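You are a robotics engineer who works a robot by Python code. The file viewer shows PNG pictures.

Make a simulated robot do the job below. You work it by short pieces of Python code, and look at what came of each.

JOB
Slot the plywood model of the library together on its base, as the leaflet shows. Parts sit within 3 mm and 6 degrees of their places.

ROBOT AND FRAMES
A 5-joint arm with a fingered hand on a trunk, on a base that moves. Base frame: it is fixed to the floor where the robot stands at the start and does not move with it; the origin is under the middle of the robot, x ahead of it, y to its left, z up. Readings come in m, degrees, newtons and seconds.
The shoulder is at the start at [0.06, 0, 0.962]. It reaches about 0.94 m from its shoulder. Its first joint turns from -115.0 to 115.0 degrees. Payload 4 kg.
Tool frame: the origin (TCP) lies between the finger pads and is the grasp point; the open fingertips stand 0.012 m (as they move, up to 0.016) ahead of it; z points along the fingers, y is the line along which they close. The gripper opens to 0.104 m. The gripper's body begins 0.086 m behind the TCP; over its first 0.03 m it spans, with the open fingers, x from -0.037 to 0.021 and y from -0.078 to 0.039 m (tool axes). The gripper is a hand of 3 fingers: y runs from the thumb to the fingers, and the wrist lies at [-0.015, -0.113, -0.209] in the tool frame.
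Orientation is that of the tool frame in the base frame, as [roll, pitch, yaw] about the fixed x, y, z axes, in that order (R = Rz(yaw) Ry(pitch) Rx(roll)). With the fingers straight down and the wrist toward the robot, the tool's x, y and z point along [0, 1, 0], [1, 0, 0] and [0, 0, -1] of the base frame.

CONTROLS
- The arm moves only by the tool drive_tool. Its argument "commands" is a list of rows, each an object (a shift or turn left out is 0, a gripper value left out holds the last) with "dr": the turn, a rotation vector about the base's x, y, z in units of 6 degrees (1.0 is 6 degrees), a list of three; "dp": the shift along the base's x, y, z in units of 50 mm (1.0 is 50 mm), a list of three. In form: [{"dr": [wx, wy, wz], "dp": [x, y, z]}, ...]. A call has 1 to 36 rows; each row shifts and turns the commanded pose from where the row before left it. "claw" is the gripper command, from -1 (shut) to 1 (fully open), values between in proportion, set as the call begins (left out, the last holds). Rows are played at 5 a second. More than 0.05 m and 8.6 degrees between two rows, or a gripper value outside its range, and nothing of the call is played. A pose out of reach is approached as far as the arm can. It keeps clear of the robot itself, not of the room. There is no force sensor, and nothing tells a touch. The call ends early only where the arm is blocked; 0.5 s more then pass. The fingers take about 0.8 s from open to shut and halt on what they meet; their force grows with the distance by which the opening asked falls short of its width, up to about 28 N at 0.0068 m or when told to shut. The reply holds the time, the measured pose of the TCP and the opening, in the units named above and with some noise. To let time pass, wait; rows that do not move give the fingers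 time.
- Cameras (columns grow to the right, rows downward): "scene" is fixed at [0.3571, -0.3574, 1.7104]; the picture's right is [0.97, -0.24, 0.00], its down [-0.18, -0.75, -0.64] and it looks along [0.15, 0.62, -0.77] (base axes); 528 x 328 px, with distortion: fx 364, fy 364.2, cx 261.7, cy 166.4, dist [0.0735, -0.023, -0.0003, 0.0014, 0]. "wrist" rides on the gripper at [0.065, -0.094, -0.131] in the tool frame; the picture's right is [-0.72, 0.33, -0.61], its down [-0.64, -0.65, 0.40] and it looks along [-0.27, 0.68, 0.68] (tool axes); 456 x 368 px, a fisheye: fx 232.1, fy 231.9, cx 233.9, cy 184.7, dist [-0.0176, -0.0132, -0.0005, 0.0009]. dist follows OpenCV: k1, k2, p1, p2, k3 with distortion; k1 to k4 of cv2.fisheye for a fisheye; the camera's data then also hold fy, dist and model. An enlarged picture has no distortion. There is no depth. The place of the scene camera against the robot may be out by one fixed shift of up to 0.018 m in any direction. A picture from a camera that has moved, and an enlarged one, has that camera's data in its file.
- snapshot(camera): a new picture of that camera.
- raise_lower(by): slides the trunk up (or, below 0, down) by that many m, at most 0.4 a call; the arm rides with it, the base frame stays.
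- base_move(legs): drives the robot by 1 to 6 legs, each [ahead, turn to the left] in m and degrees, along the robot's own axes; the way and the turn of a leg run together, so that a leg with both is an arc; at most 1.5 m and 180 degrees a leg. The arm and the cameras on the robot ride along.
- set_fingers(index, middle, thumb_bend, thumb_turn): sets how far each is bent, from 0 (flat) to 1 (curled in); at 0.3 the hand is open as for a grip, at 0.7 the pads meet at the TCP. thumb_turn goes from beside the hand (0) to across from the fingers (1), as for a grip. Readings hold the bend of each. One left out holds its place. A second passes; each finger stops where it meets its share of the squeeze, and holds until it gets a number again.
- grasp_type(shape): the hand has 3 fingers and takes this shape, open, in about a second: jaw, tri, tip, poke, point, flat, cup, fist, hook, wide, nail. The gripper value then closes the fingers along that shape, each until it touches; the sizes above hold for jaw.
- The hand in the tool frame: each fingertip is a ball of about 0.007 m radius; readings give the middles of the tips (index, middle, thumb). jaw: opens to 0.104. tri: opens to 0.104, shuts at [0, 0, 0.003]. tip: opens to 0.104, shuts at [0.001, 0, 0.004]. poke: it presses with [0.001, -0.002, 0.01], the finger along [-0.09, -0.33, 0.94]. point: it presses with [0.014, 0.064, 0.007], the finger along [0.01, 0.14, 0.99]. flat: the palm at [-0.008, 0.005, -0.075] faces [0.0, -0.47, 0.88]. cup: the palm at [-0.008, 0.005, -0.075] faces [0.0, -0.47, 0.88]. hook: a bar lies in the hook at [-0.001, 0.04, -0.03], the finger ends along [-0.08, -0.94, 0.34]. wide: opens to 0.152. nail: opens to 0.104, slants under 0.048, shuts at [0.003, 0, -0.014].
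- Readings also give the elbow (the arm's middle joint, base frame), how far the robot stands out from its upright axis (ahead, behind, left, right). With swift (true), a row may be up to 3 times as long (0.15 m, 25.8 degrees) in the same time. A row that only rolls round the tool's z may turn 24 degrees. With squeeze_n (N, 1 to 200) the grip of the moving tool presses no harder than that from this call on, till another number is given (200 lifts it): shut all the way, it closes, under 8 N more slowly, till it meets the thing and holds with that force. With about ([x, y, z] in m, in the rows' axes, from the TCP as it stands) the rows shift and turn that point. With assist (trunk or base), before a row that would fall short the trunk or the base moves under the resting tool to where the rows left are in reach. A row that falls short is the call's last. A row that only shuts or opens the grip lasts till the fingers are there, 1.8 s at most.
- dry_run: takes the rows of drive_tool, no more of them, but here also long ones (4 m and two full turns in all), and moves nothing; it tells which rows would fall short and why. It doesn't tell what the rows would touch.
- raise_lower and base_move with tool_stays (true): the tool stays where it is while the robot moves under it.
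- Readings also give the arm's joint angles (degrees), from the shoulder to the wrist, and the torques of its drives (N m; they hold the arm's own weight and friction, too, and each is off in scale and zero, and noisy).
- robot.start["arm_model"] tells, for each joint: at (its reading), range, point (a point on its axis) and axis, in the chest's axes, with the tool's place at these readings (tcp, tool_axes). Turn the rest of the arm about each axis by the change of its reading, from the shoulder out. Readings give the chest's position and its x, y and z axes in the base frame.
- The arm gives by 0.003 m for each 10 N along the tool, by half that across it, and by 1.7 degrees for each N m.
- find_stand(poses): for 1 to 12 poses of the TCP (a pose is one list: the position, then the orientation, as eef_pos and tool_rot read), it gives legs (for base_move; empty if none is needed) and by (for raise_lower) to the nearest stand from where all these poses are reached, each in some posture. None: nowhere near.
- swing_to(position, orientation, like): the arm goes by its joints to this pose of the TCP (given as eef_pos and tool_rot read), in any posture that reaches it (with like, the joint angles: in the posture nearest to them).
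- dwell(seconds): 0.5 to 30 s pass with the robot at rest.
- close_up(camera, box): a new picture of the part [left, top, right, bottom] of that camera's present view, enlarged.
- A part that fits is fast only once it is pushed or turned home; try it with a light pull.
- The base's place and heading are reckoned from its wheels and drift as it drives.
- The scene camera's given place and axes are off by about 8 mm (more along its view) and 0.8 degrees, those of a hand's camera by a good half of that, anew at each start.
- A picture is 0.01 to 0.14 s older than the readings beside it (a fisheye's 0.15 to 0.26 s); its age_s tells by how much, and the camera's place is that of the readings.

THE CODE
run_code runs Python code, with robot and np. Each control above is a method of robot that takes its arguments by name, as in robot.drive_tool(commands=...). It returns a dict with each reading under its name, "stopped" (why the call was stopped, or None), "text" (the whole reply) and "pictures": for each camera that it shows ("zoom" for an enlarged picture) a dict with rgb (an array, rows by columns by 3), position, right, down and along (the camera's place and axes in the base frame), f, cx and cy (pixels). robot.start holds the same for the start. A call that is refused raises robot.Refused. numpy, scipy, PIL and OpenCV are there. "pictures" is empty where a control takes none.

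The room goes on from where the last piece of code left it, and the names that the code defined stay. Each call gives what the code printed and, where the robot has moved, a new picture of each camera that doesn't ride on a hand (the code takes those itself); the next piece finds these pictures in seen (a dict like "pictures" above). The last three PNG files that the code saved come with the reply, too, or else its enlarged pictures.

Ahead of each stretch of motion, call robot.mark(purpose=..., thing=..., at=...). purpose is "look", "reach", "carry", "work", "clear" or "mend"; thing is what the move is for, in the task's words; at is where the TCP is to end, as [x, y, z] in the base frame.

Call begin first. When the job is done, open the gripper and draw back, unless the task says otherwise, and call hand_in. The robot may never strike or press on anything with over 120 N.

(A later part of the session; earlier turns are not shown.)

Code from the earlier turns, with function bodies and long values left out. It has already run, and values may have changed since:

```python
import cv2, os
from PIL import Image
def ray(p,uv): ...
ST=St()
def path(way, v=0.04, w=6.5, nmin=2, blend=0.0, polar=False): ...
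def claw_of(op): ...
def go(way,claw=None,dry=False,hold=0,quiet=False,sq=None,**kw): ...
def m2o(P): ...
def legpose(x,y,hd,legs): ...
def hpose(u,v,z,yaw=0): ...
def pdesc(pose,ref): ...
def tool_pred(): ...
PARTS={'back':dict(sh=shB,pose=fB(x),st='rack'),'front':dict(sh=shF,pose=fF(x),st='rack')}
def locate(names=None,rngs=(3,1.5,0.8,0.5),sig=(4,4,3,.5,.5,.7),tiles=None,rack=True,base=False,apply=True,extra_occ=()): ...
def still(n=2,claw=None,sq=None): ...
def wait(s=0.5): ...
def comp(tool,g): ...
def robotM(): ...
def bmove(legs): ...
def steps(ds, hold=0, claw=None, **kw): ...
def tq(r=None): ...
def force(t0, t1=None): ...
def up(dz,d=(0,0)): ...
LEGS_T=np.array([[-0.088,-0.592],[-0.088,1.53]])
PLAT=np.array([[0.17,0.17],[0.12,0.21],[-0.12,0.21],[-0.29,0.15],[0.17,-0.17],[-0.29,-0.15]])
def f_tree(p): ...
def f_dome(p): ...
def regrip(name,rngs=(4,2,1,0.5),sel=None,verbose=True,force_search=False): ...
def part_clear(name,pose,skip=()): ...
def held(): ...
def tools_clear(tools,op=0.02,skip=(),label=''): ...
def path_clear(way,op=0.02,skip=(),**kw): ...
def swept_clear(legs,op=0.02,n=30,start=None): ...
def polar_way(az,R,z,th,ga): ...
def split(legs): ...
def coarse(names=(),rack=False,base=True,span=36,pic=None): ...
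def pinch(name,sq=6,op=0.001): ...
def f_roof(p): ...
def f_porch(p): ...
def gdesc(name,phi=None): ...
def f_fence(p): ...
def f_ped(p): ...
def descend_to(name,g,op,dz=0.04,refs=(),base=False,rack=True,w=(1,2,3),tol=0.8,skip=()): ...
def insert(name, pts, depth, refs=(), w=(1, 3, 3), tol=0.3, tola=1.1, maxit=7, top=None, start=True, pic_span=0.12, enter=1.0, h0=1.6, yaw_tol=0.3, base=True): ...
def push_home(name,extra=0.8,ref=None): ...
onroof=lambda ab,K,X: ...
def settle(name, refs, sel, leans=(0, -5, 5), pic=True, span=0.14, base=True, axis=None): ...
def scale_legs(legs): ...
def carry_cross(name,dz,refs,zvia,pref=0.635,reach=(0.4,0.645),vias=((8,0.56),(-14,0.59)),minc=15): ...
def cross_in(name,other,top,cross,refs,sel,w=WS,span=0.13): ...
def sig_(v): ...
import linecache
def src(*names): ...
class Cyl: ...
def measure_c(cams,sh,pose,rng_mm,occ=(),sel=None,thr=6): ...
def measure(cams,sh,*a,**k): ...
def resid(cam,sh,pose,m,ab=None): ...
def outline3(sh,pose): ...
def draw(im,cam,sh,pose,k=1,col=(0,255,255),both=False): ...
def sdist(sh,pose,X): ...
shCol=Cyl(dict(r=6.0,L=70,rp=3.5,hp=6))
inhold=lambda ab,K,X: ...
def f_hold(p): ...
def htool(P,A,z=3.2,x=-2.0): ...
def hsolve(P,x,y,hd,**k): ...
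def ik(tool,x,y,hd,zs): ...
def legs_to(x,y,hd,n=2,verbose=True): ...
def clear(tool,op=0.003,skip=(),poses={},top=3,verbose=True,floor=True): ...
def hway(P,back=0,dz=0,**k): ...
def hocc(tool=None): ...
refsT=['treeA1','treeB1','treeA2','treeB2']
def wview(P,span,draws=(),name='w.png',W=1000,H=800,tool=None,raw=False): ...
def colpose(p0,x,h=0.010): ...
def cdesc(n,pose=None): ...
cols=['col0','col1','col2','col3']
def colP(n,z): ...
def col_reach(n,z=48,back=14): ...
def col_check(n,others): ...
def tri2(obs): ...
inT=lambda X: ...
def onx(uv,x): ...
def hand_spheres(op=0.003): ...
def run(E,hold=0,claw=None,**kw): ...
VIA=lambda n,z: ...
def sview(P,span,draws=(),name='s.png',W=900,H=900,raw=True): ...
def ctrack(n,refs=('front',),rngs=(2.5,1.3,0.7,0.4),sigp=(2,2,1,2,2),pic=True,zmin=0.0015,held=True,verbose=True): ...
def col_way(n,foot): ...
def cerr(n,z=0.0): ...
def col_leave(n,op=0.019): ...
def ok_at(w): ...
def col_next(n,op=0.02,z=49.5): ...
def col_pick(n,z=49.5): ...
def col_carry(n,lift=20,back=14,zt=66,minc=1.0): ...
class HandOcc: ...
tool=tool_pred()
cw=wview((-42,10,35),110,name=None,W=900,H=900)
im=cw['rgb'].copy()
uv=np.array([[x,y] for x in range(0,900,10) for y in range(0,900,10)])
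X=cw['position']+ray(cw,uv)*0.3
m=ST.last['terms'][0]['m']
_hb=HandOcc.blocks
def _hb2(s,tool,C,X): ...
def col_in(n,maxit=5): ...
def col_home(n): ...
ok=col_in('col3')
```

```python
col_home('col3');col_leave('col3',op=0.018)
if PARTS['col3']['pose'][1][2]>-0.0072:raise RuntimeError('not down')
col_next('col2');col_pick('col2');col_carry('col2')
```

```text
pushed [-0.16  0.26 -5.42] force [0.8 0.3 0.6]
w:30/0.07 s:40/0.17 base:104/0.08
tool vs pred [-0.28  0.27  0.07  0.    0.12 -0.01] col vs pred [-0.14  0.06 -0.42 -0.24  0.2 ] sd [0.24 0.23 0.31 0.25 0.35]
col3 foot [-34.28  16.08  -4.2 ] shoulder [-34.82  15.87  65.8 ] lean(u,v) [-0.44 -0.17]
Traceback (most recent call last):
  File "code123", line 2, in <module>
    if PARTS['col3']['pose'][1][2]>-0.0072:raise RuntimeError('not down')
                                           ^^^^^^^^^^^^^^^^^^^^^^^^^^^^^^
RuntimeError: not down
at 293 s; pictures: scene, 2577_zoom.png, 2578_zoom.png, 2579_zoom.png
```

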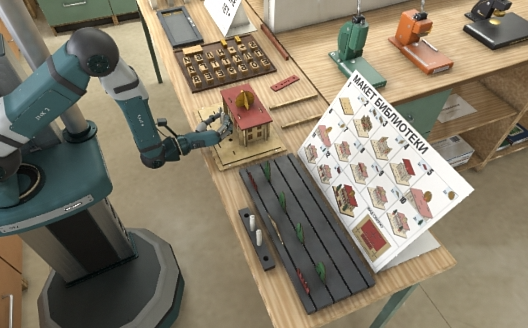

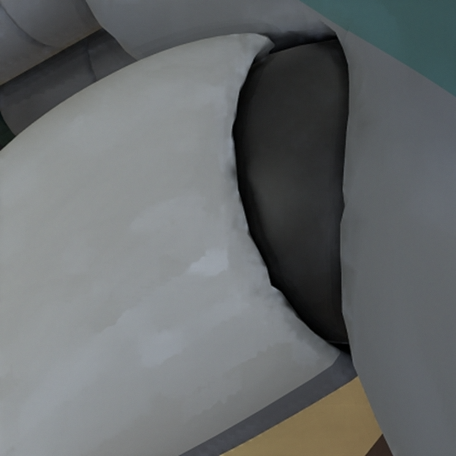

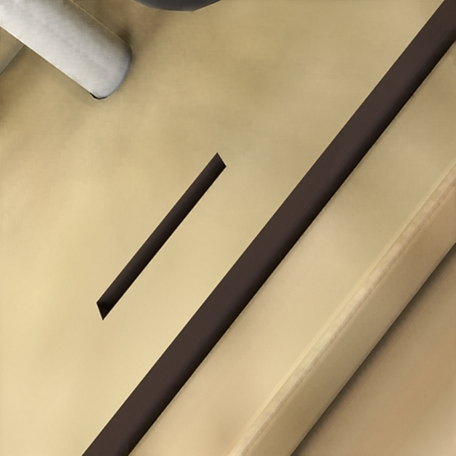

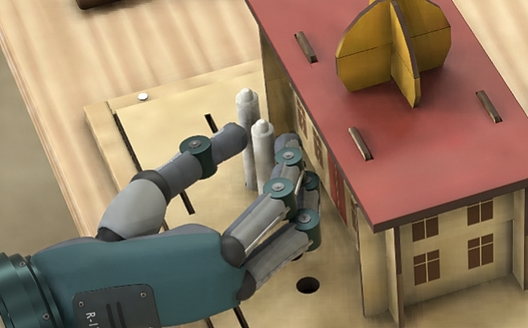

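```python
def col_leave(n,op=0.018):
    P=PARTS[n];T=tool_pred();robot.mark(purpose='clear',thing='column',at=[float(a) for a in m2o(T[1]-T[0][:,2]*0.03)]);still(2,claw=claw_of(op));P['st']='placed';wait();P['pose']=P['goal']
    ctrack(n,refs=(),rngs=(2,1.2,0.7,0.4),sigp=(0.3,0.3,1.5,1.5,1.5),zmin=0.001,held=False)
PARTS['col3']['pose']=PARTS['col3']['goal'];ctrack('col3',refs=(),rngs=(2,1.2,0.7,0.4),sigp=(0.3,0.3,1.5,1.5,1.5),zmin=0.001,held=False)
```

```text
w:36/0.10 s:49/0.17 base:104/0.08
tool vs pred [ 0.11 -0.03 -0.15  0.07  0.05  0.01] col vs pred [ 0.12  0.03 -0.31  0.14  0.18] sd [0.24 0.23 0.25 0.23 0.32]
col3 foot [-34.89  16.04  -8.81] shoulder [-34.67  15.86  61.19] lean(u,v) [ 0.18 -0.14]
at 293 s; pictures: t.png
```

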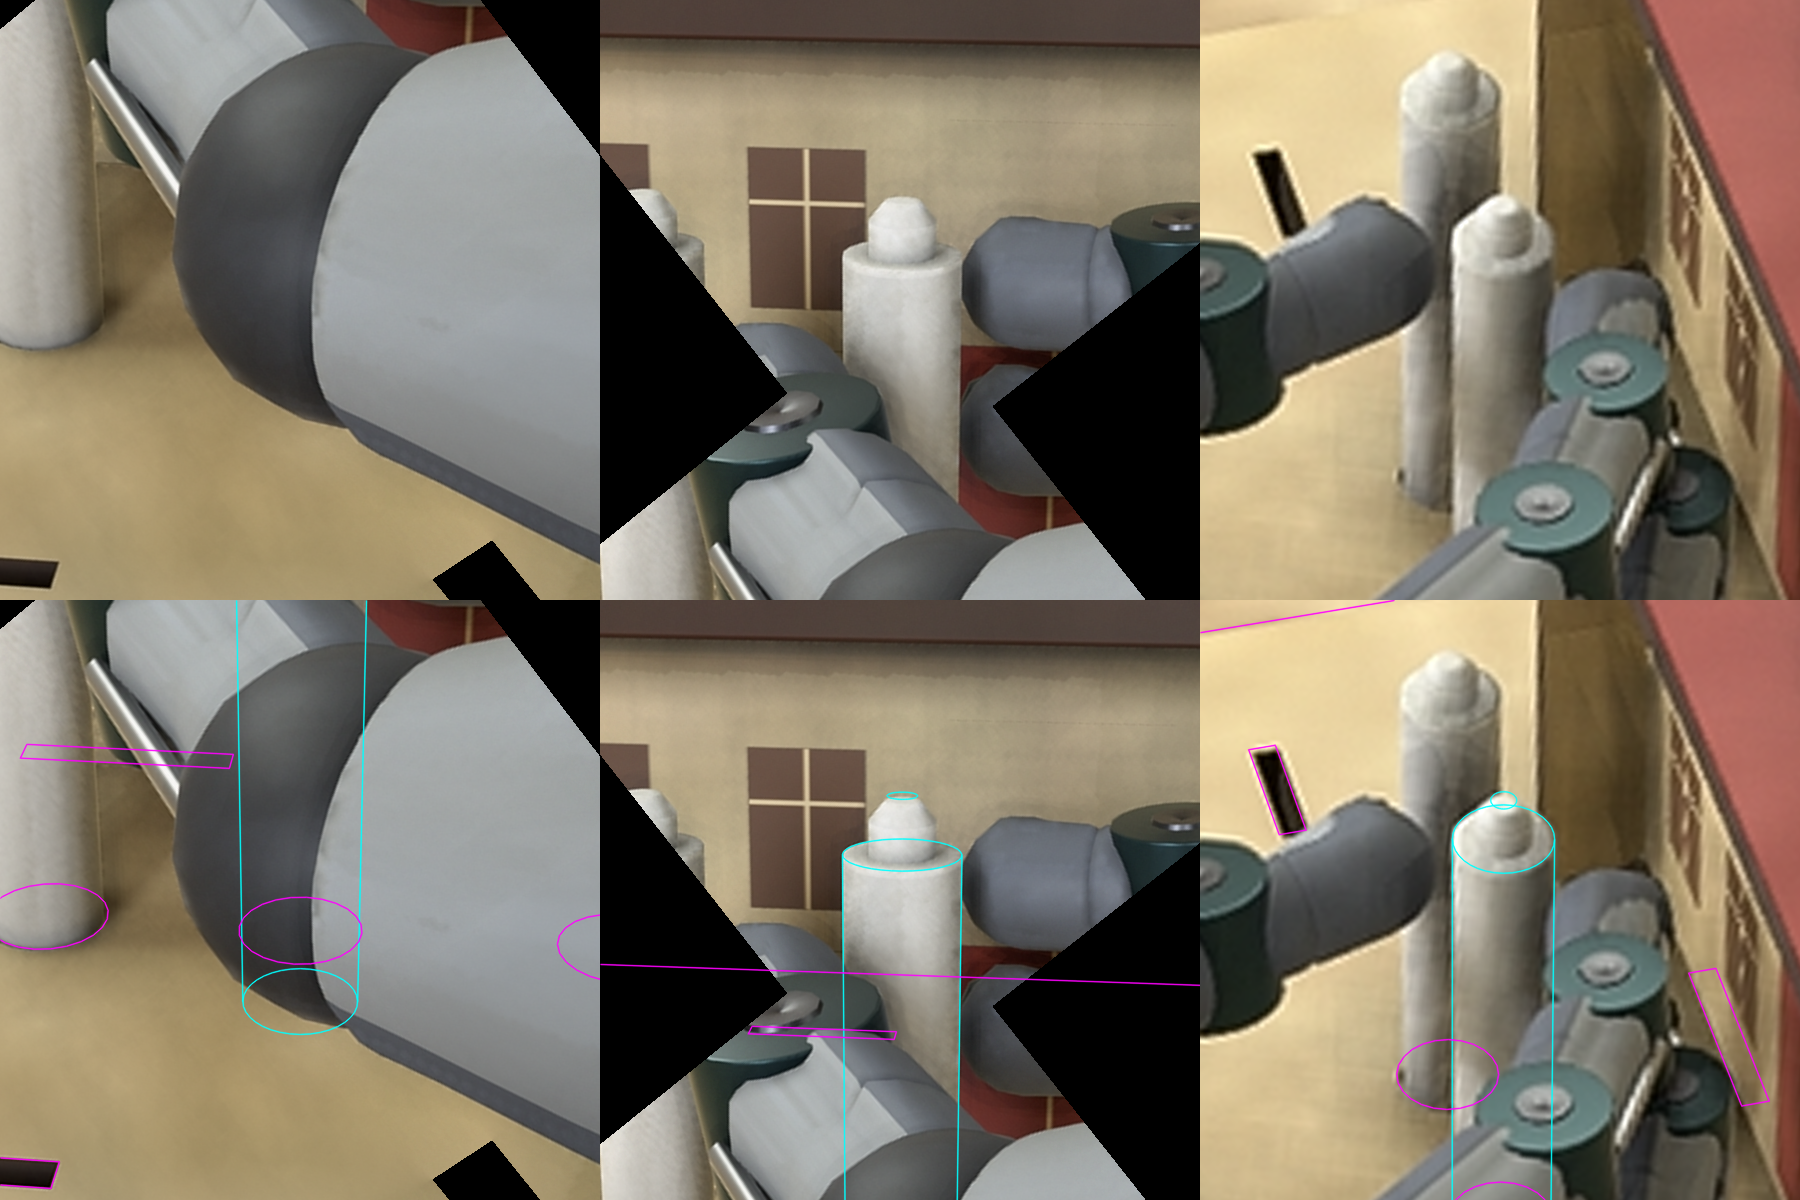

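```python
for n in cols:PARTS[n]['goal']=(PARTS[n]['goal'][0],np.r_[PARTS[n]['goal'][1][:2],-0.0088])
PARTS['col0']['pose']=PARTS['col0']['goal']
col_next('col2');col_pick('col2');col_carry('col2');ok=col_in('col2');print(ok)
```

```text
arm path hand clearance (3.2, [-42.0, 11.0, 50.0]) part None largest u -42
t 296.2 p [0.4034 0.0188 0.9248] dp(mm) [ 0.41  2.24 -3.11] dR [-0.33 -0.11  0.24] open 0.0197 J [-47.1, 50.7, 124.2, -85.5, 89.6] tq [0.47, -19.42, -2.97, -0.95, -0.16] chest [-0.122, 0.368, 1.0717]
treeA1:0/0.00 treeB1:188/0.20 treeA2:244/0.25 treeB2:132/0.54 col1:85/0.57 col2:28/0.33
tool moved vs prediction [-3.89 -0.15  1.62 -0.33  0.21 -0.14] sd [0.08 0.04 0.05 0.02 0.03 0.01] 
 tool in M [-118.6  -412.44   53.12] rot [ 68.07 -70.53 -70.37]
   arm path hand clearance (9.3, [-93.0, -412.0, 52.0]) part None largest u -93
treeA1:0/0.00 treeB1:155/0.19 treeA2:226/0.31 treeB2:112/0.67 col1:84/0.53 col2:35/0.33
tool moved vs prediction [-0.32 -0.59 -0.33  0.05 -0.03 -0.08] sd [0.06 0.03 0.04 0.02 0.03 0.01] 
 tool in M [ -93.03 -412.48   51.17] rot [ 69.25 -69.43 -69.45]
column in tool at x=-2: [-2.    0.01  3.72] axis [-0.08  0.11] [[0.0064, 0.0158, 0.0044], [-0.0107, 0.0162, 0.0043], [-0.0005, -0.0154, 0.0015]]
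pinched 0.0088 [0.67, 0.67, 0.67, 1.0] [[0.0061, 0.0109, 0.0046], [-0.0111, 0.0107, 0.0037], [0.0004, -0.0119, 0.0031]]
   arm path hand clearance (12.2, [-119.0, -356.0, 71.0]) part (14.2, 'col1', [-119.0, -368.0, 71.0]) largest u -49
t 303.9 p [0.4339 0.4115 0.9364] dp(mm) [-0.53  3.71 -3.71] dR [-0.02 -0.61  0.19] open 0.0088 J [-86.7, 47.7, 131.2, -89.8, 89.8] tq [-0.07, -18.36, -2.16, -0.94, -0.21] chest [-0.1219, 0.3681, 1.0717]
w:58/0.22 s:44/0.48 base:147/0.09
tool vs pred [ 1.23  1.4  -0.55  0.11 -0.37  0.18] col vs pred [ 0.38 -0.46  0.12  0.97  1.88] sd [0.29 0.03 0.1  0.06 0.24]
col2 foot [-45.58 -22.69   5.5 ] shoulder [-43.69 -23.84  75.47] lean(u,v) [ 1.54 -0.94]
   arm path hand clearance (10.3, [-39.0, -18.0, 61.0]) part (14.9, 'roof', [-39.0, -18.0, 61.0]) largest u -39
col2 foot [-35.08 -16.04   2.65] shoulder [-34.   -16.13  72.64] lean(u,v) [ 0.88 -0.07]
>> 0 [-0.08 -0.04  2.65]
col2 foot [-34.46 -16.01  -2.99] shoulder [-33.38 -16.14  67.  ] lean(u,v) [ 0.89 -0.11]
>> 1 [ 0.54 -0.01 -2.99]
True
at 307 s; pictures: scene, t.png
```

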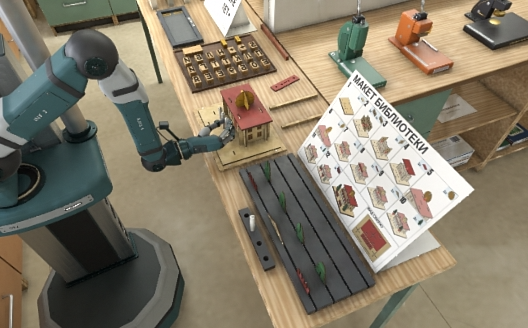

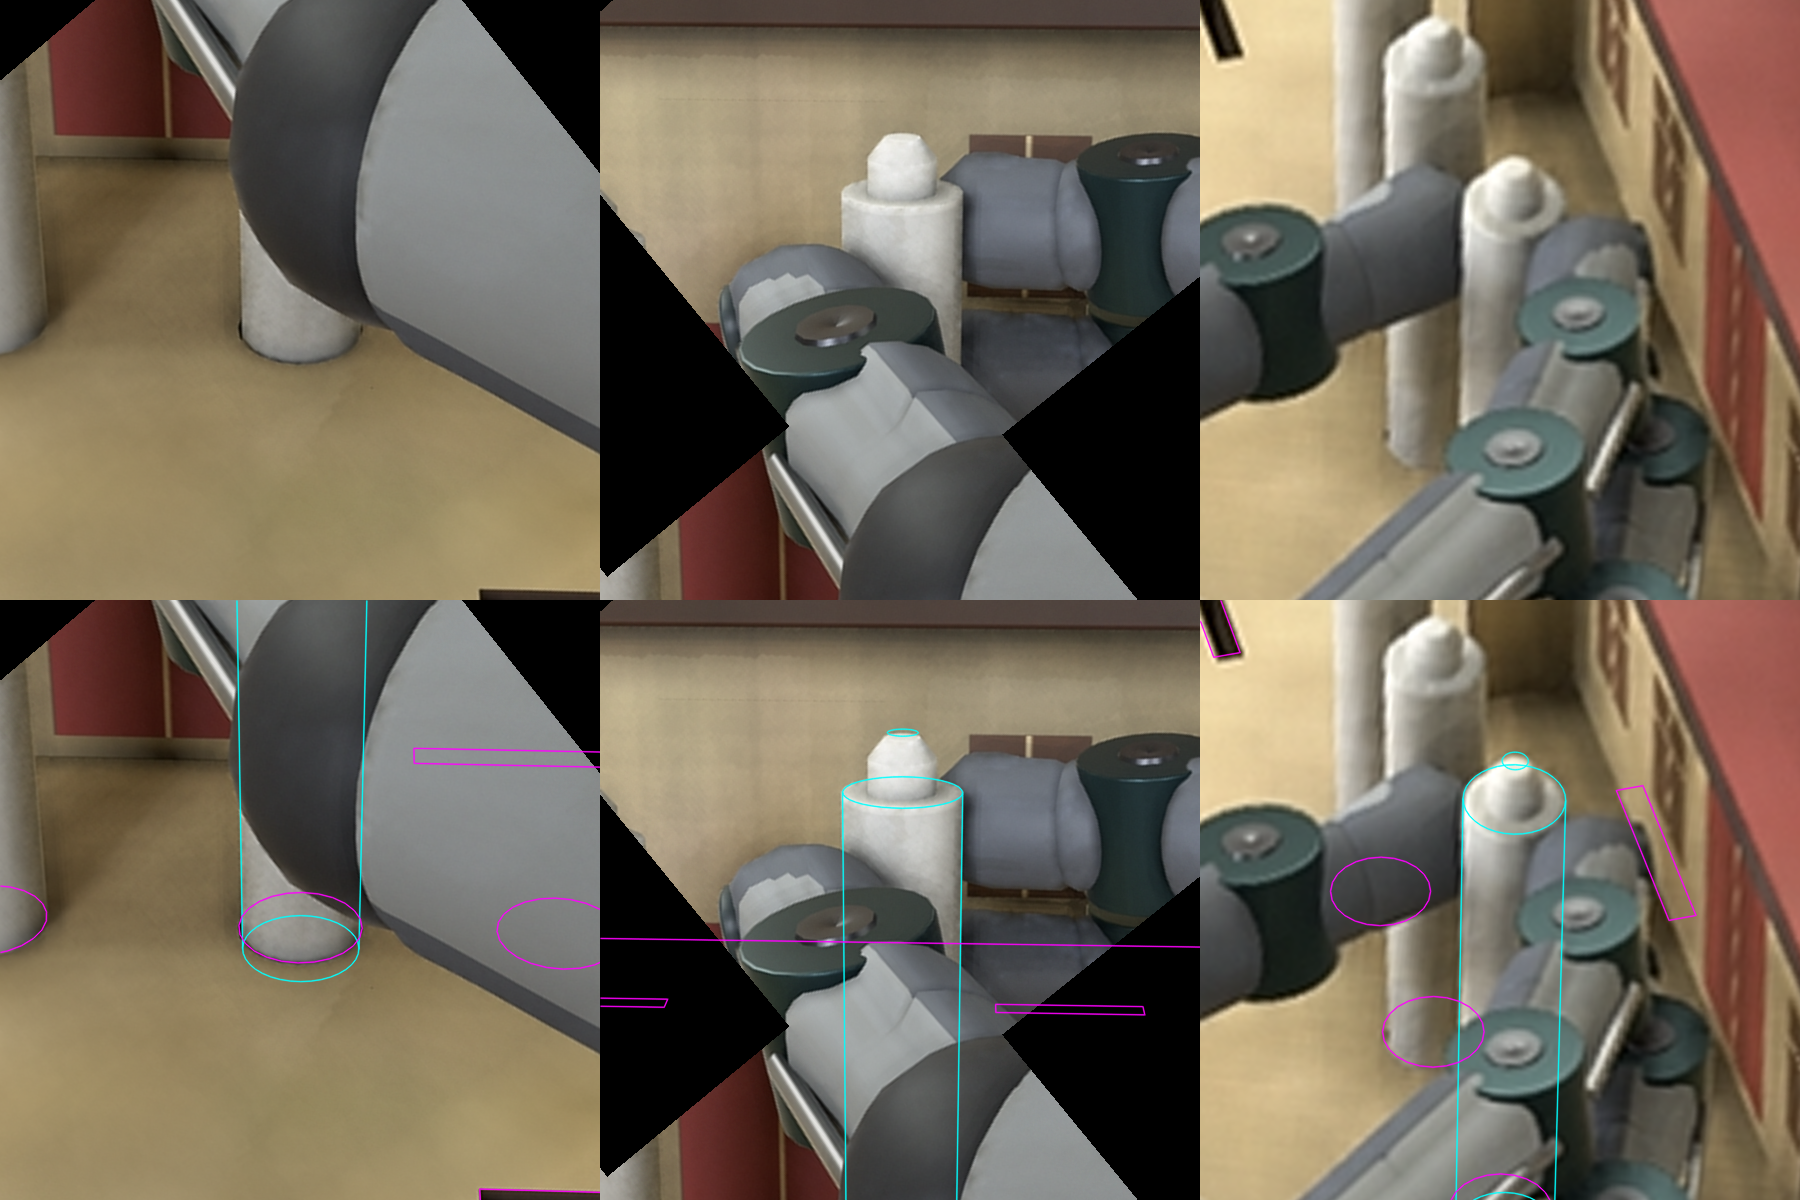

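```python
col_home('col2');col_leave('col2')
x,y,hd=robotM()
for L in(0,-0.03,-0.05,-0.07,-0.09):
    st=legpose(x,y,hd,[(L,0)]);A,T=hsolve((-35,-42,48.5),*st,z=3.6);print(L,round(A,1),ik(T,*st,0.195))
    for op in(0.0092,0.016):clear(T,op,skip=['col1'])
```

```text
pushed [-1.    0.08 -6.21] force [ 0.5 -0.2  2.5]
w:36/0.22 s:47/0.14 base:107/0.06
tool vs pred [ 0.47  0.06 -1.21  0.11 -0.    0.07] col vs pred [ 0.02 -0.    0.16  0.02 -0.01] sd [0.24 0.25 0.28 0.23 0.33]
col2 foot [-34.98 -16.    -8.64] shoulder [-34.99 -16.03  61.36] lean(u,v) [-0.01 -0.02]
0 36.2 [-84.571  49.039 129.974 -89.013   0.361]
  clearance [(1.3, 'sideR', 'middle1'), (4.3, 'col2', 'thumb0'), (13.3, 'base', 'palmB0')]
  clearance [(0.1, 'sideR', 'middle0'), (3.0, 'col2', 'thumb0'), (13.3, 'base', 'palmB0')]
-0.03 33.2 [-81.542  49.078 129.689 -88.767   0.363]
  clearance [(2.8, 'sideR', 'middle1'), (3.7, 'col2', 'thumb0'), (13.3, 'base', 'palmB0')]
  clearance [(1.8, 'sideR', 'middle0'), (2.2, 'col2', 'thumb0'), (13.3, 'base', 'palmB0')]
-0.05 31.2 [-79.542  49.126 129.346 -88.472   0.365]
  clearance [(3.3, 'col2', 'thumb0'), (3.9, 'sideR', 'middle0'), (13.4, 'base', 'palmB0')]
  clearance [(1.7, 'col2', 'thumb0'), (2.9, 'sideR', 'middle0'), (13.4, 'base', 'palmB0')]
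-0.07 29.2 [-77.563  49.195 128.881 -88.075   0.367]
  clearance [(2.9, 'col2', 'thumb0'), (4.9, 'sideR', 'middle0'), (13.4, 'base', 'palmB0')]
  clearance [(1.1, 'col2', 'thumb0'), (4.1, 'sideR', 'middle0'), (13.4, 'base', 'palmB0')]
-0.09 27.2 [-75.61   49.285 128.294 -87.579   0.37 ]
  clearance [(2.6, 'col2', 'thumb0'), (6.0, 'sideR', 'middle0'), (13.5, 'base', 'palmB0')]
  clearance [(0.6, 'col2', 'thumb0'), (5.2, 'sideR', 'middle0'), (13.5, 'base', 'palmB0')]
at 310 s; pictures: scene, t.png
```

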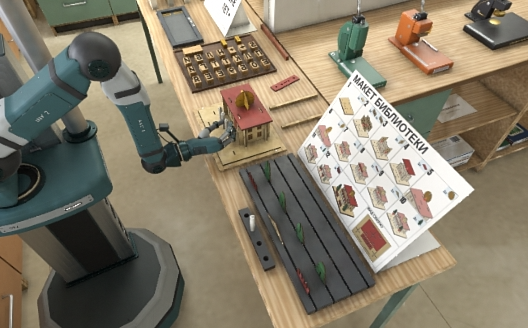

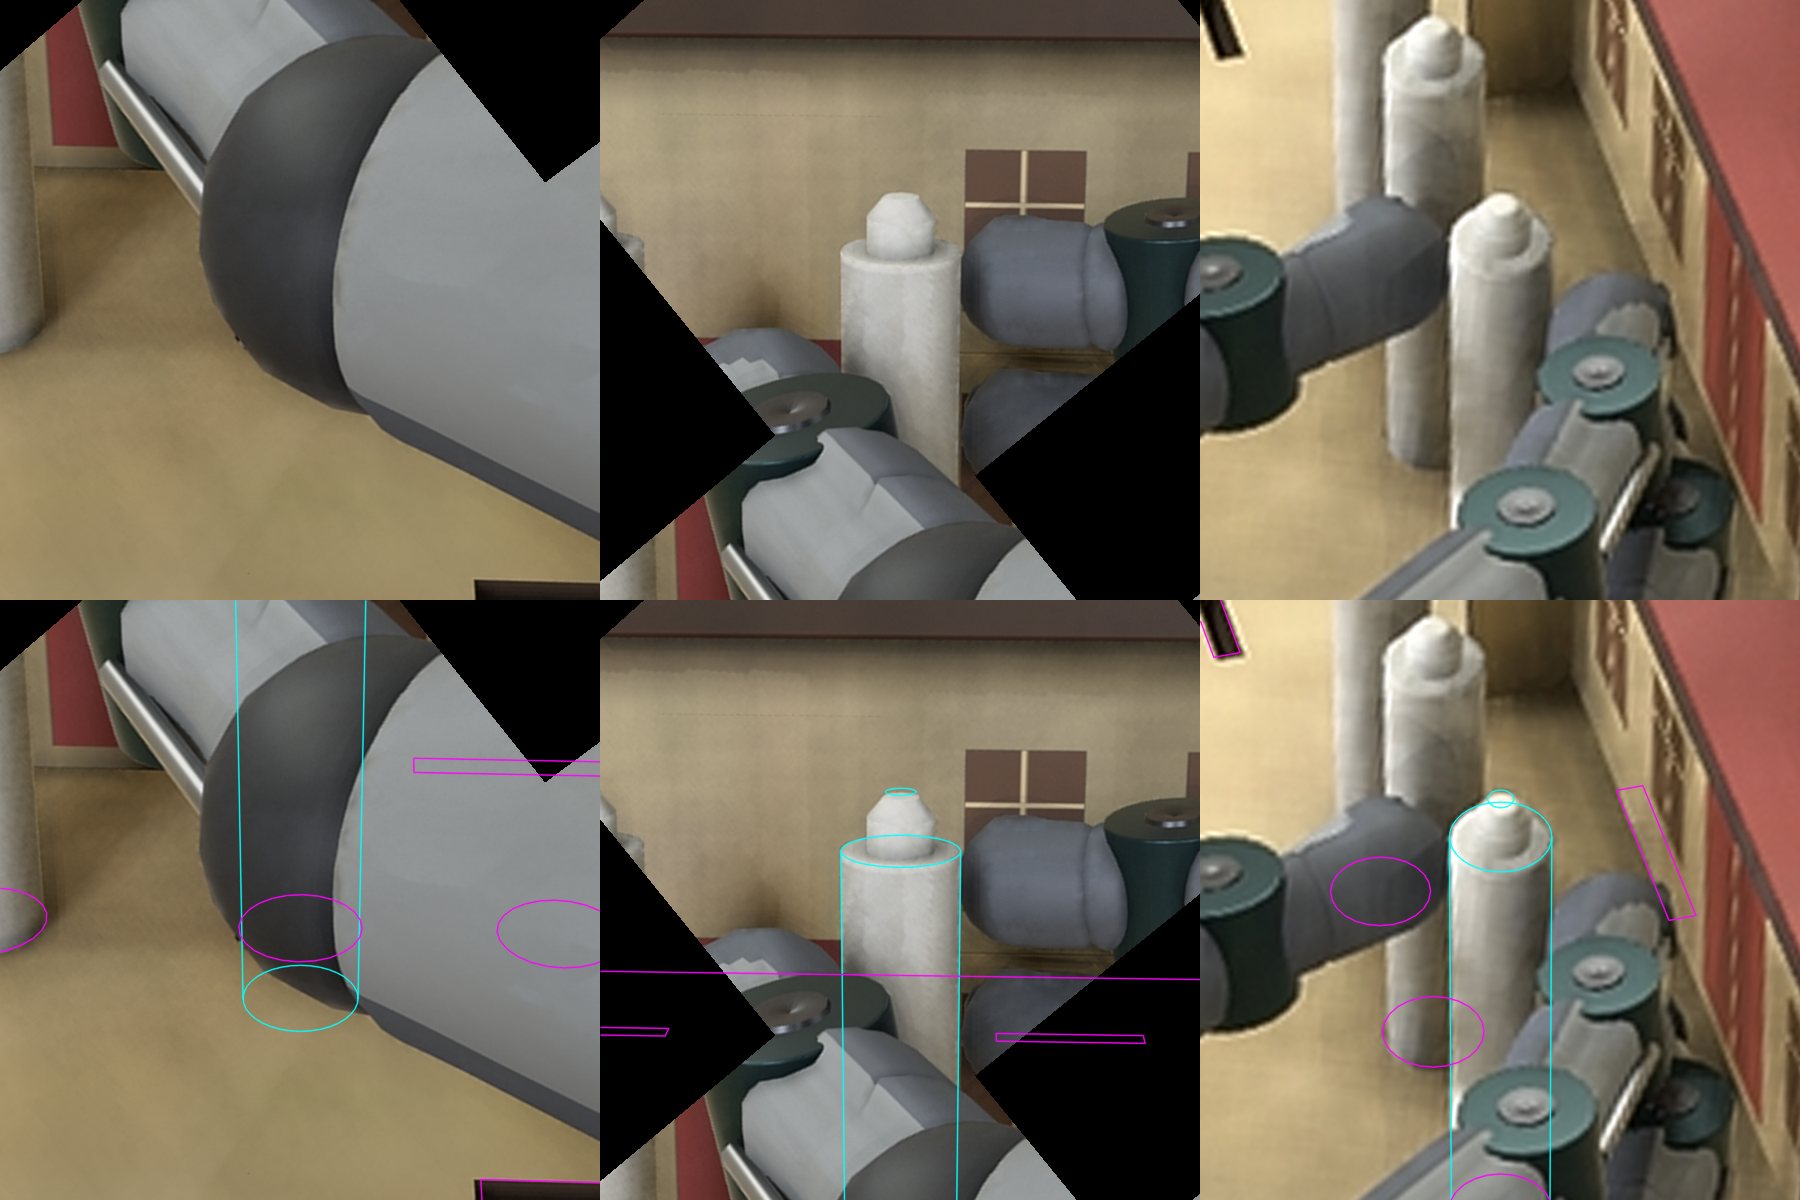

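```python
col_next('col1');col_pick('col1')
n='col1';g=PARTS[n]['goal'][1]*1000;robot.mark(purpose='carry',thing='column',at=[float(a) for a in m2o([g[0]/1000,g[1]/1000,0.049])])
steps([[0,0,3],[0,0,8],[0,0,14],[0,0,19],[0,0,22]])
legs=[(-0.065,0)]
if swept_clear(legs,0.0095)<5:raise RuntimeError('too close')
bmove(legs);wait();tool=locate(refsT,rngs=(5,3,1.5,0.7),sig=(5,5,2,.5,.5,.7),rack=False,extra_occ=hocc()+[(shCol,comp(tool_pred(),PARTS[n]['grip']))])
way=[hway((-88,-200,69)),hway((-76,g[1]-50,66)),hway((g[0],g[1],63),back=15,z=3.4)]
if path_clear(way,0.0095,skip=[n],blend=0.015)<4:raise RuntimeError('too close')
go(way,v=0.033,blend=0.015);wait();ctrack(n,refs=(),rngs=(4,2.5,1.3,0.7,0.4))
A,T=hsolve((-35,-42,48.5),*robotM(),z=3.6);print(A);clear(T,0.0092,skip=['col1'])
```

```text
arm path hand clearance (4.4, [-41.0, -21.0, 49.0]) part None largest u -41
t 313.3 p [0.3977 0.059  0.9234] dp(mm) [-0.58  0.45 -4.19] dR [-0.44 -0.06  0.13] open 0.016 J [-50.3, 50.3, 128.0, -89.1, 89.5] tq [0.29, -18.87, -2.2, -0.96, -0.23] chest [-0.122, 0.3681, 1.0717]
treeA1:150/0.33 treeB1:180/0.18 treeA2:192/0.24 treeB2:141/0.29 col1:30/0.22
tool moved vs prediction [-3.7  -1.38  0.64 -0.54  0.08 -0.24] sd [0.06 0.04 0.06 0.02 0.03 0.02] 
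 tool in M [-118.44 -371.14   52.14] rot [ 69.55 -68.33 -67.79]
   arm path hand clearance (29.5, [-93.0, -368.0, 51.0]) part None largest u -93
treeA1:137/0.28 treeB1:167/0.18 treeA2:184/0.22 treeB2:89/0.24 col1:34/0.24
tool moved vs prediction [-0.64  0.3   0.01  0.19 -0.25 -0.01] sd [0.05 0.04 0.05 0.02 0.03 0.01] 
 tool in M [ -93.44 -367.76   51.51] rot [ 71.1  -66.99 -66.9 ]
column in tool at x=-2: [-2.    0.94  4.01] axis [-0.21  0.31] [[0.0063, 0.0163, 0.0034], [-0.0102, 0.016, 0.0043], [0.0, -0.0166, 0.0024]]
pinched 0.0092 [0.67, 0.67, 0.66, 1.0] [[0.0063, 0.0104, 0.0034], [-0.0114, 0.0122, 0.0039], [0.0, -0.0112, 0.0027]]
   drive hand clearance (51.2, [-94.0, -366.0, 74.0]) part (47.4, 'ped', [-94.0, -366.0, 74.0]) largest u -94
base planned [ -0.6107   0.0538 -85.6025] reckoned [ -0.6118   0.0529 -85.5621]
t 320.4 p [0.4134 0.13   0.9453] dp(mm) [ 2.1   2.54 -3.65] dR [-0.26 -0.21  0.28] open 0.0093 J [-52.1, 47.0, 126.2, -83.8, 90.2] tq [0.02, -18.65, -3.28, -1.0, -0.18] chest [-0.1343, 0.4309, 1.0712]
treeA1:228/0.20 treeB1:108/0.16 treeA2:130/0.22 treeB2:79/0.21
tool moved vs prediction [2.41 1.04 0.02 0.03 0.04 0.13] sd [0.12 0.06 0.25 0.03 0.13 0.03] 
 tool in M [ -96.84 -302.53   73.53] rot [ 71.18 -66.82 -66.82]
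   arm path hand clearance (16.4, [-51.0, -51.0, 65.0]) part (24.1, 'col2', [-51.0, -51.0, 65.0]) largest u -51
t 323.4 p [0.4348 0.3834 0.9349] dp(mm) [ 2.44  1.22 -5.52] dR [-0.15 -0.47  0.08] open 0.0093 J [-77.5, 47.8, 131.0, -89.6, 89.9] tq [-0.55, -17.82, -2.85, -0.99, -0.23] chest [-0.1344, 0.431, 1.0712]
w:56/0.26 s:36/0.35 base:112/0.12
tool vs pred [ 0.39  1.25 -1.05  0.15 -0.29  0.23] col vs pred [-0.4  -0.7   0.34 -0.48  0.28] sd [0.26 0.05 0.09 0.06 0.2 ]
col1 foot [-47.2  -50.06   4.8 ] shoulder [-47.   -49.25  74.79] lean(u,v) [0.16 0.66]
29.81460880675491
  clearance [(3.0, 'col2', 'thumb0'), (4.6, 'sideR', 'middle0'), (13.4, 'base', 'palmB0')]
at 324 s; pictures: scene, t.png
```

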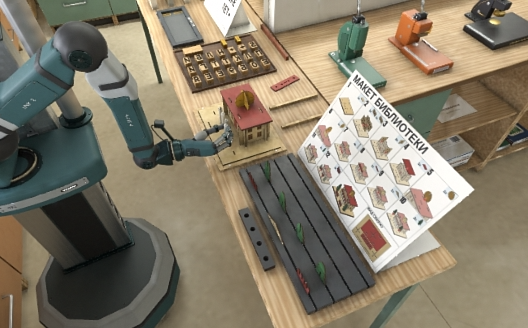

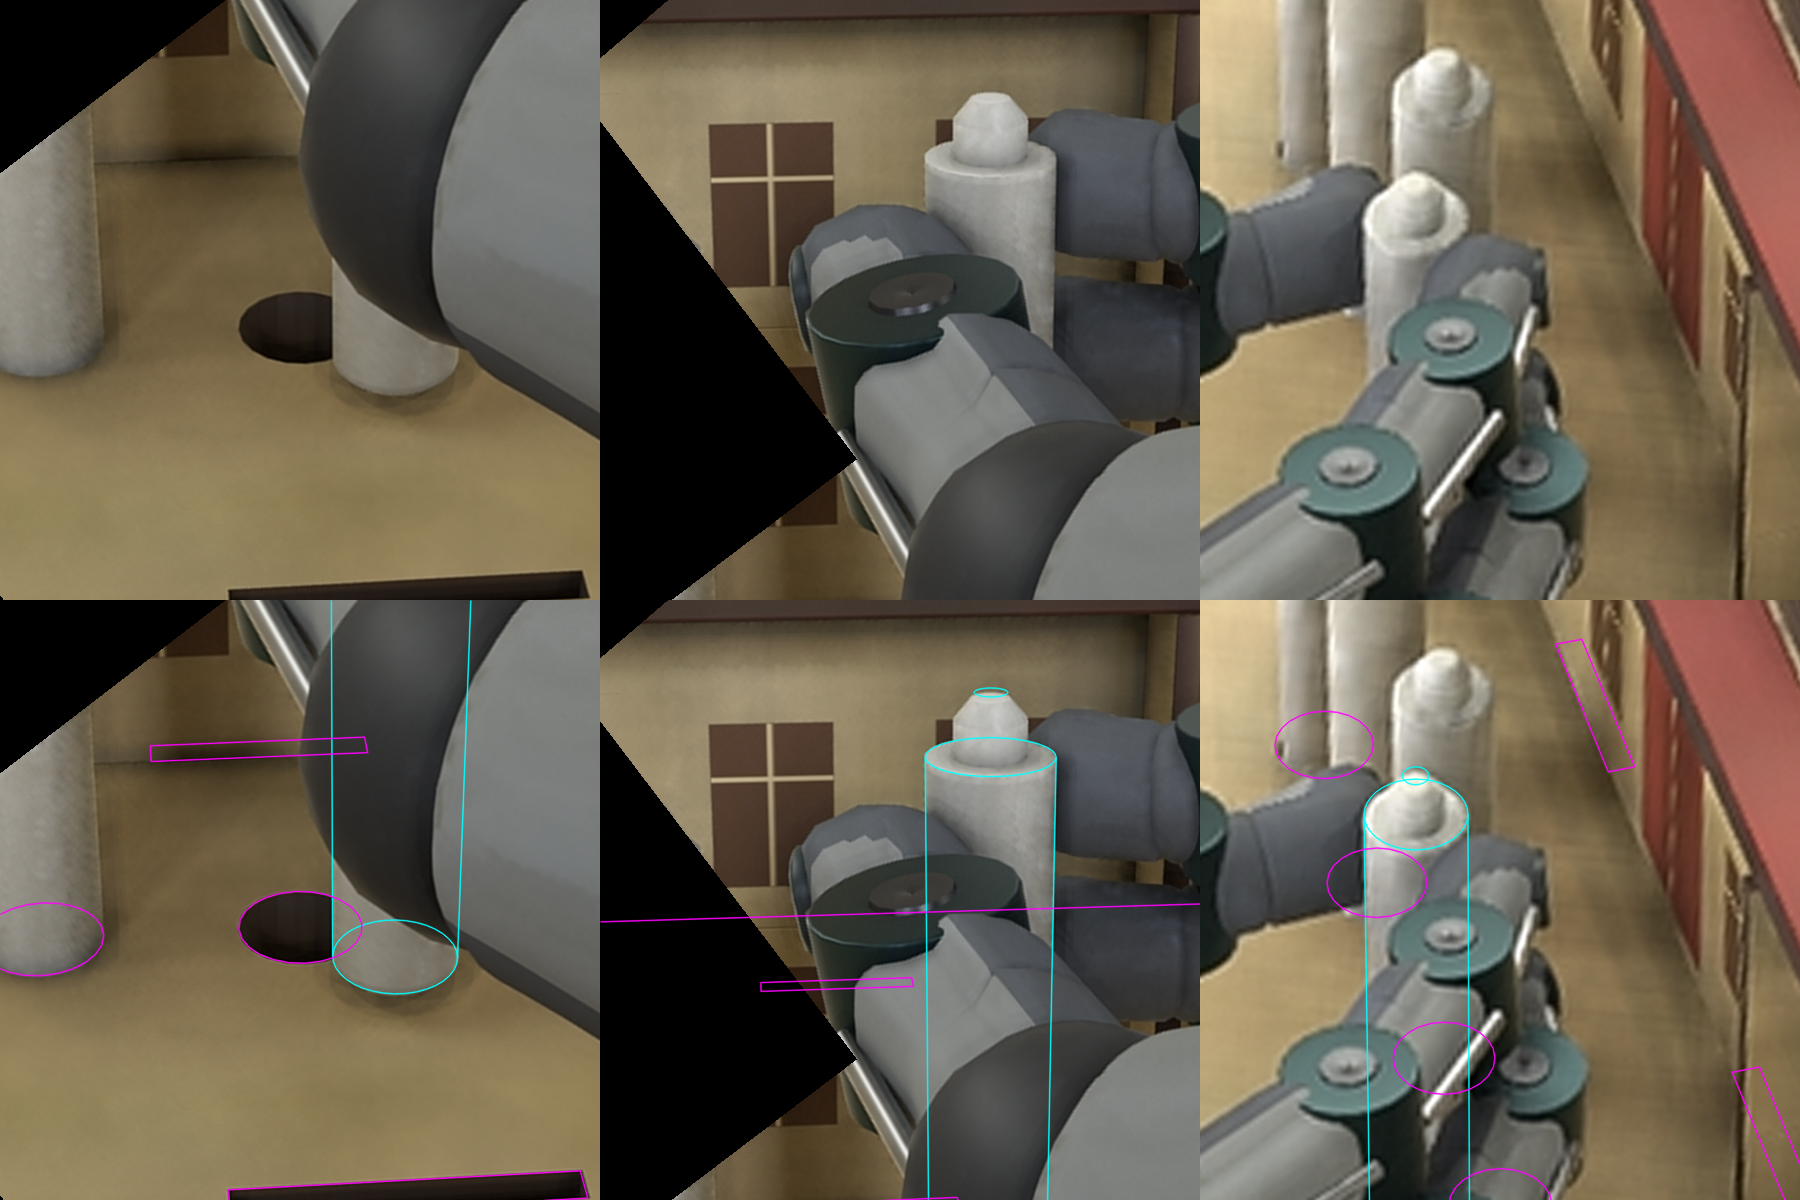

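```python
ok=col_in('col1');print(ok)
if ok:
    col_home('col1');col_leave('col1',op=0.0165)
```

```text
arm path hand clearance (2.3, [-39.0, -43.0, 61.0]) part (14.0, 'col2', [-39.0, -43.0, 61.0]) largest u -39
col1 foot [-34.88 -44.35   3.1 ] shoulder [-35.67 -43.2   73.09] lean(u,v) [-0.65  0.94]
>> 0 [ 0.12 -2.35  3.1 ]
col1 foot [-34.76 -41.97   1.7 ] shoulder [-35.38 -41.13  71.69] lean(u,v) [-0.5   0.69]
>> 1 [0.24 0.03 1.7 ]
col1 foot [-35.74 -41.38  -3.96] shoulder [-36.9  -40.3   66.03] lean(u,v) [-0.95  0.89]
>> 2 [-0.74  0.62 -3.96]
True
pushed [ 1.18 -1.05 -5.24] force [ 0.8 -0.1  1.4]
w:39/0.08 s:43/0.09 base:77/0.11
tool vs pred [ 0.5  -0.14  0.17  0.17  0.31  0.17] col vs pred [ 0.03 -0.04  0.28  0.47 -0.03] sd [0.26 0.22 0.21 0.24 0.32]
col1 foot [-34.97 -42.    -8.52] shoulder [-35.01 -42.58  61.48] lean(u,v) [-0.03 -0.47]
at 332 s; pictures: scene, t.png
```

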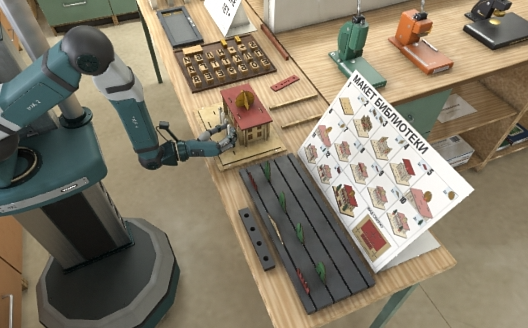

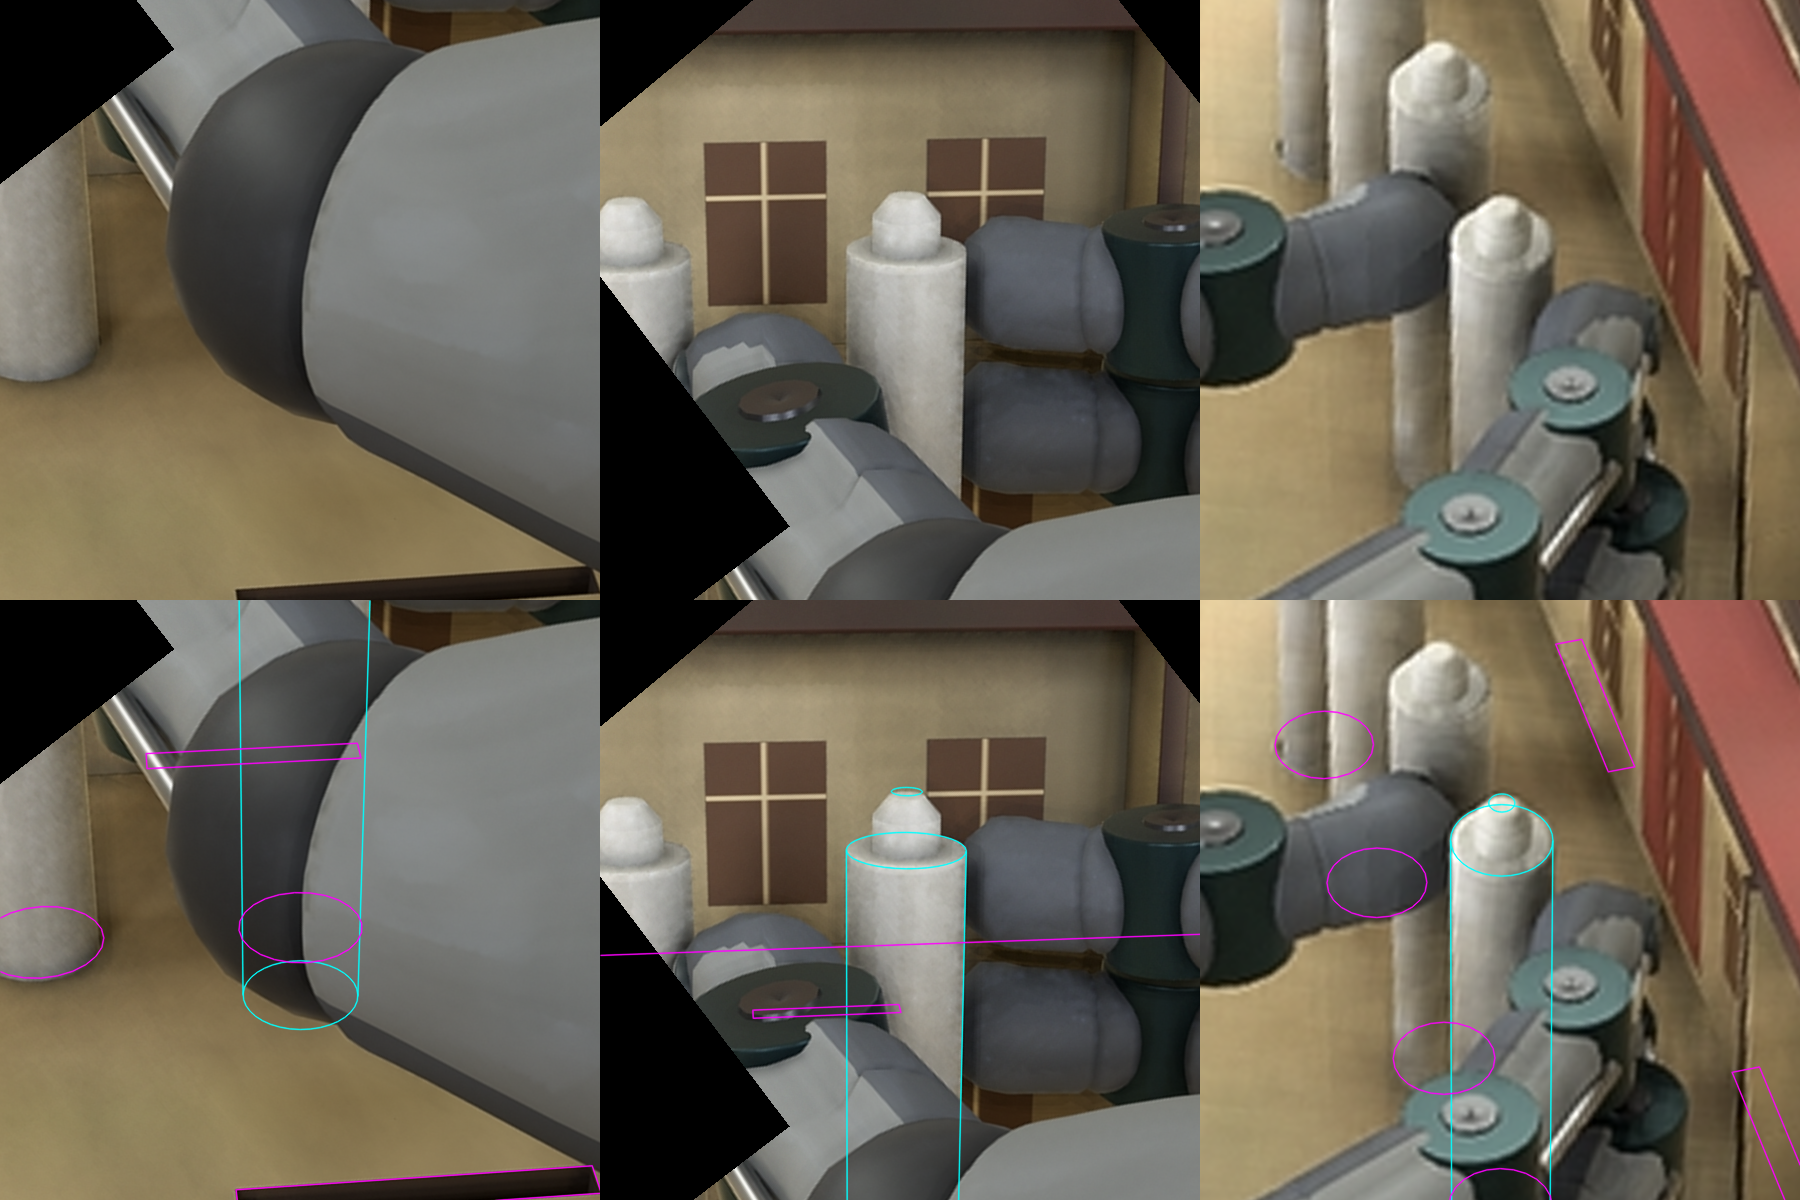

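```python
for n in cols:PARTS[n]['pose']=PARTS[n]['goal']
last=None
for r in ST.log:
    if r.get('shape')=='wide':
        k=(r['opening'],)
        if last is None or abs(k[0]-last[0])>0.0006:print(r['time'],r['opening'],r['bend'],r['fingertips'])
        last=k
import re
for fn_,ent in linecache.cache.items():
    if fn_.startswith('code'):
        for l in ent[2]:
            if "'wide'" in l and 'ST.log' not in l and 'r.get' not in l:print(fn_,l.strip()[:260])
print(PLAT,LEGS_T,PARTS['porch']['sh'].par,PARTS['porch']['sh'].t,pdesc(PARTS['porch']['pose'],hpose(0,0,0)))
c=sview((215,170,-9),330,['porch'],W=1000,H=800)
```

```text
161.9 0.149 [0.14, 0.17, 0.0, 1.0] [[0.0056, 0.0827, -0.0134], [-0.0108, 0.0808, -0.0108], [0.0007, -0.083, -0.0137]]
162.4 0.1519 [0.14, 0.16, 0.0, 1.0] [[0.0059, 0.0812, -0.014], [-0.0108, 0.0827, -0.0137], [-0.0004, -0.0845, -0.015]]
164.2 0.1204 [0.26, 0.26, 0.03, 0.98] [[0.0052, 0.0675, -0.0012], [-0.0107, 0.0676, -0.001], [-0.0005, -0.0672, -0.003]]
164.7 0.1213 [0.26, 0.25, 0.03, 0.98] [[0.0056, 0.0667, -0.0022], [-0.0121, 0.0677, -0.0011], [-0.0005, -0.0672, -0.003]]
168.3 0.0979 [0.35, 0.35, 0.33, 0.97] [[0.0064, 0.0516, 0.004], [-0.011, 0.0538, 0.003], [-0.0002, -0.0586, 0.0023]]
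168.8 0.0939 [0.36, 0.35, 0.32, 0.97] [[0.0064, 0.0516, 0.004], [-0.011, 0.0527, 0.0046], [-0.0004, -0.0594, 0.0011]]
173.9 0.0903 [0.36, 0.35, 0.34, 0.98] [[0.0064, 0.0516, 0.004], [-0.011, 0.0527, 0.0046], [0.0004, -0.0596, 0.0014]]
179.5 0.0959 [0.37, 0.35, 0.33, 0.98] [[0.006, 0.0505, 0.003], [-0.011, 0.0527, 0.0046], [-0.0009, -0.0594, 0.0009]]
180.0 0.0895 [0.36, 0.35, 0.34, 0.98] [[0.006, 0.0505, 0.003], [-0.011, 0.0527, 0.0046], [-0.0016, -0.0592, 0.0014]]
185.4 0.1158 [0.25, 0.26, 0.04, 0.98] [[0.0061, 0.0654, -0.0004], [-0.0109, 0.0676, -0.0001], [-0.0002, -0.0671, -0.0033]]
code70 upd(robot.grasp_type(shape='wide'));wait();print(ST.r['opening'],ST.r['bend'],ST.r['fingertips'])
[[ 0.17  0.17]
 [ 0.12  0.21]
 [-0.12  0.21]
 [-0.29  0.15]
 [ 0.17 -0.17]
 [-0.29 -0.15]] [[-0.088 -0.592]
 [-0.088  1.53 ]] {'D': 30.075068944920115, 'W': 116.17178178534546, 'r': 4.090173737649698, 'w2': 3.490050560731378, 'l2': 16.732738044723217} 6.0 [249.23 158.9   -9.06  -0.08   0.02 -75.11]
at 332 s; pictures: s.png
```

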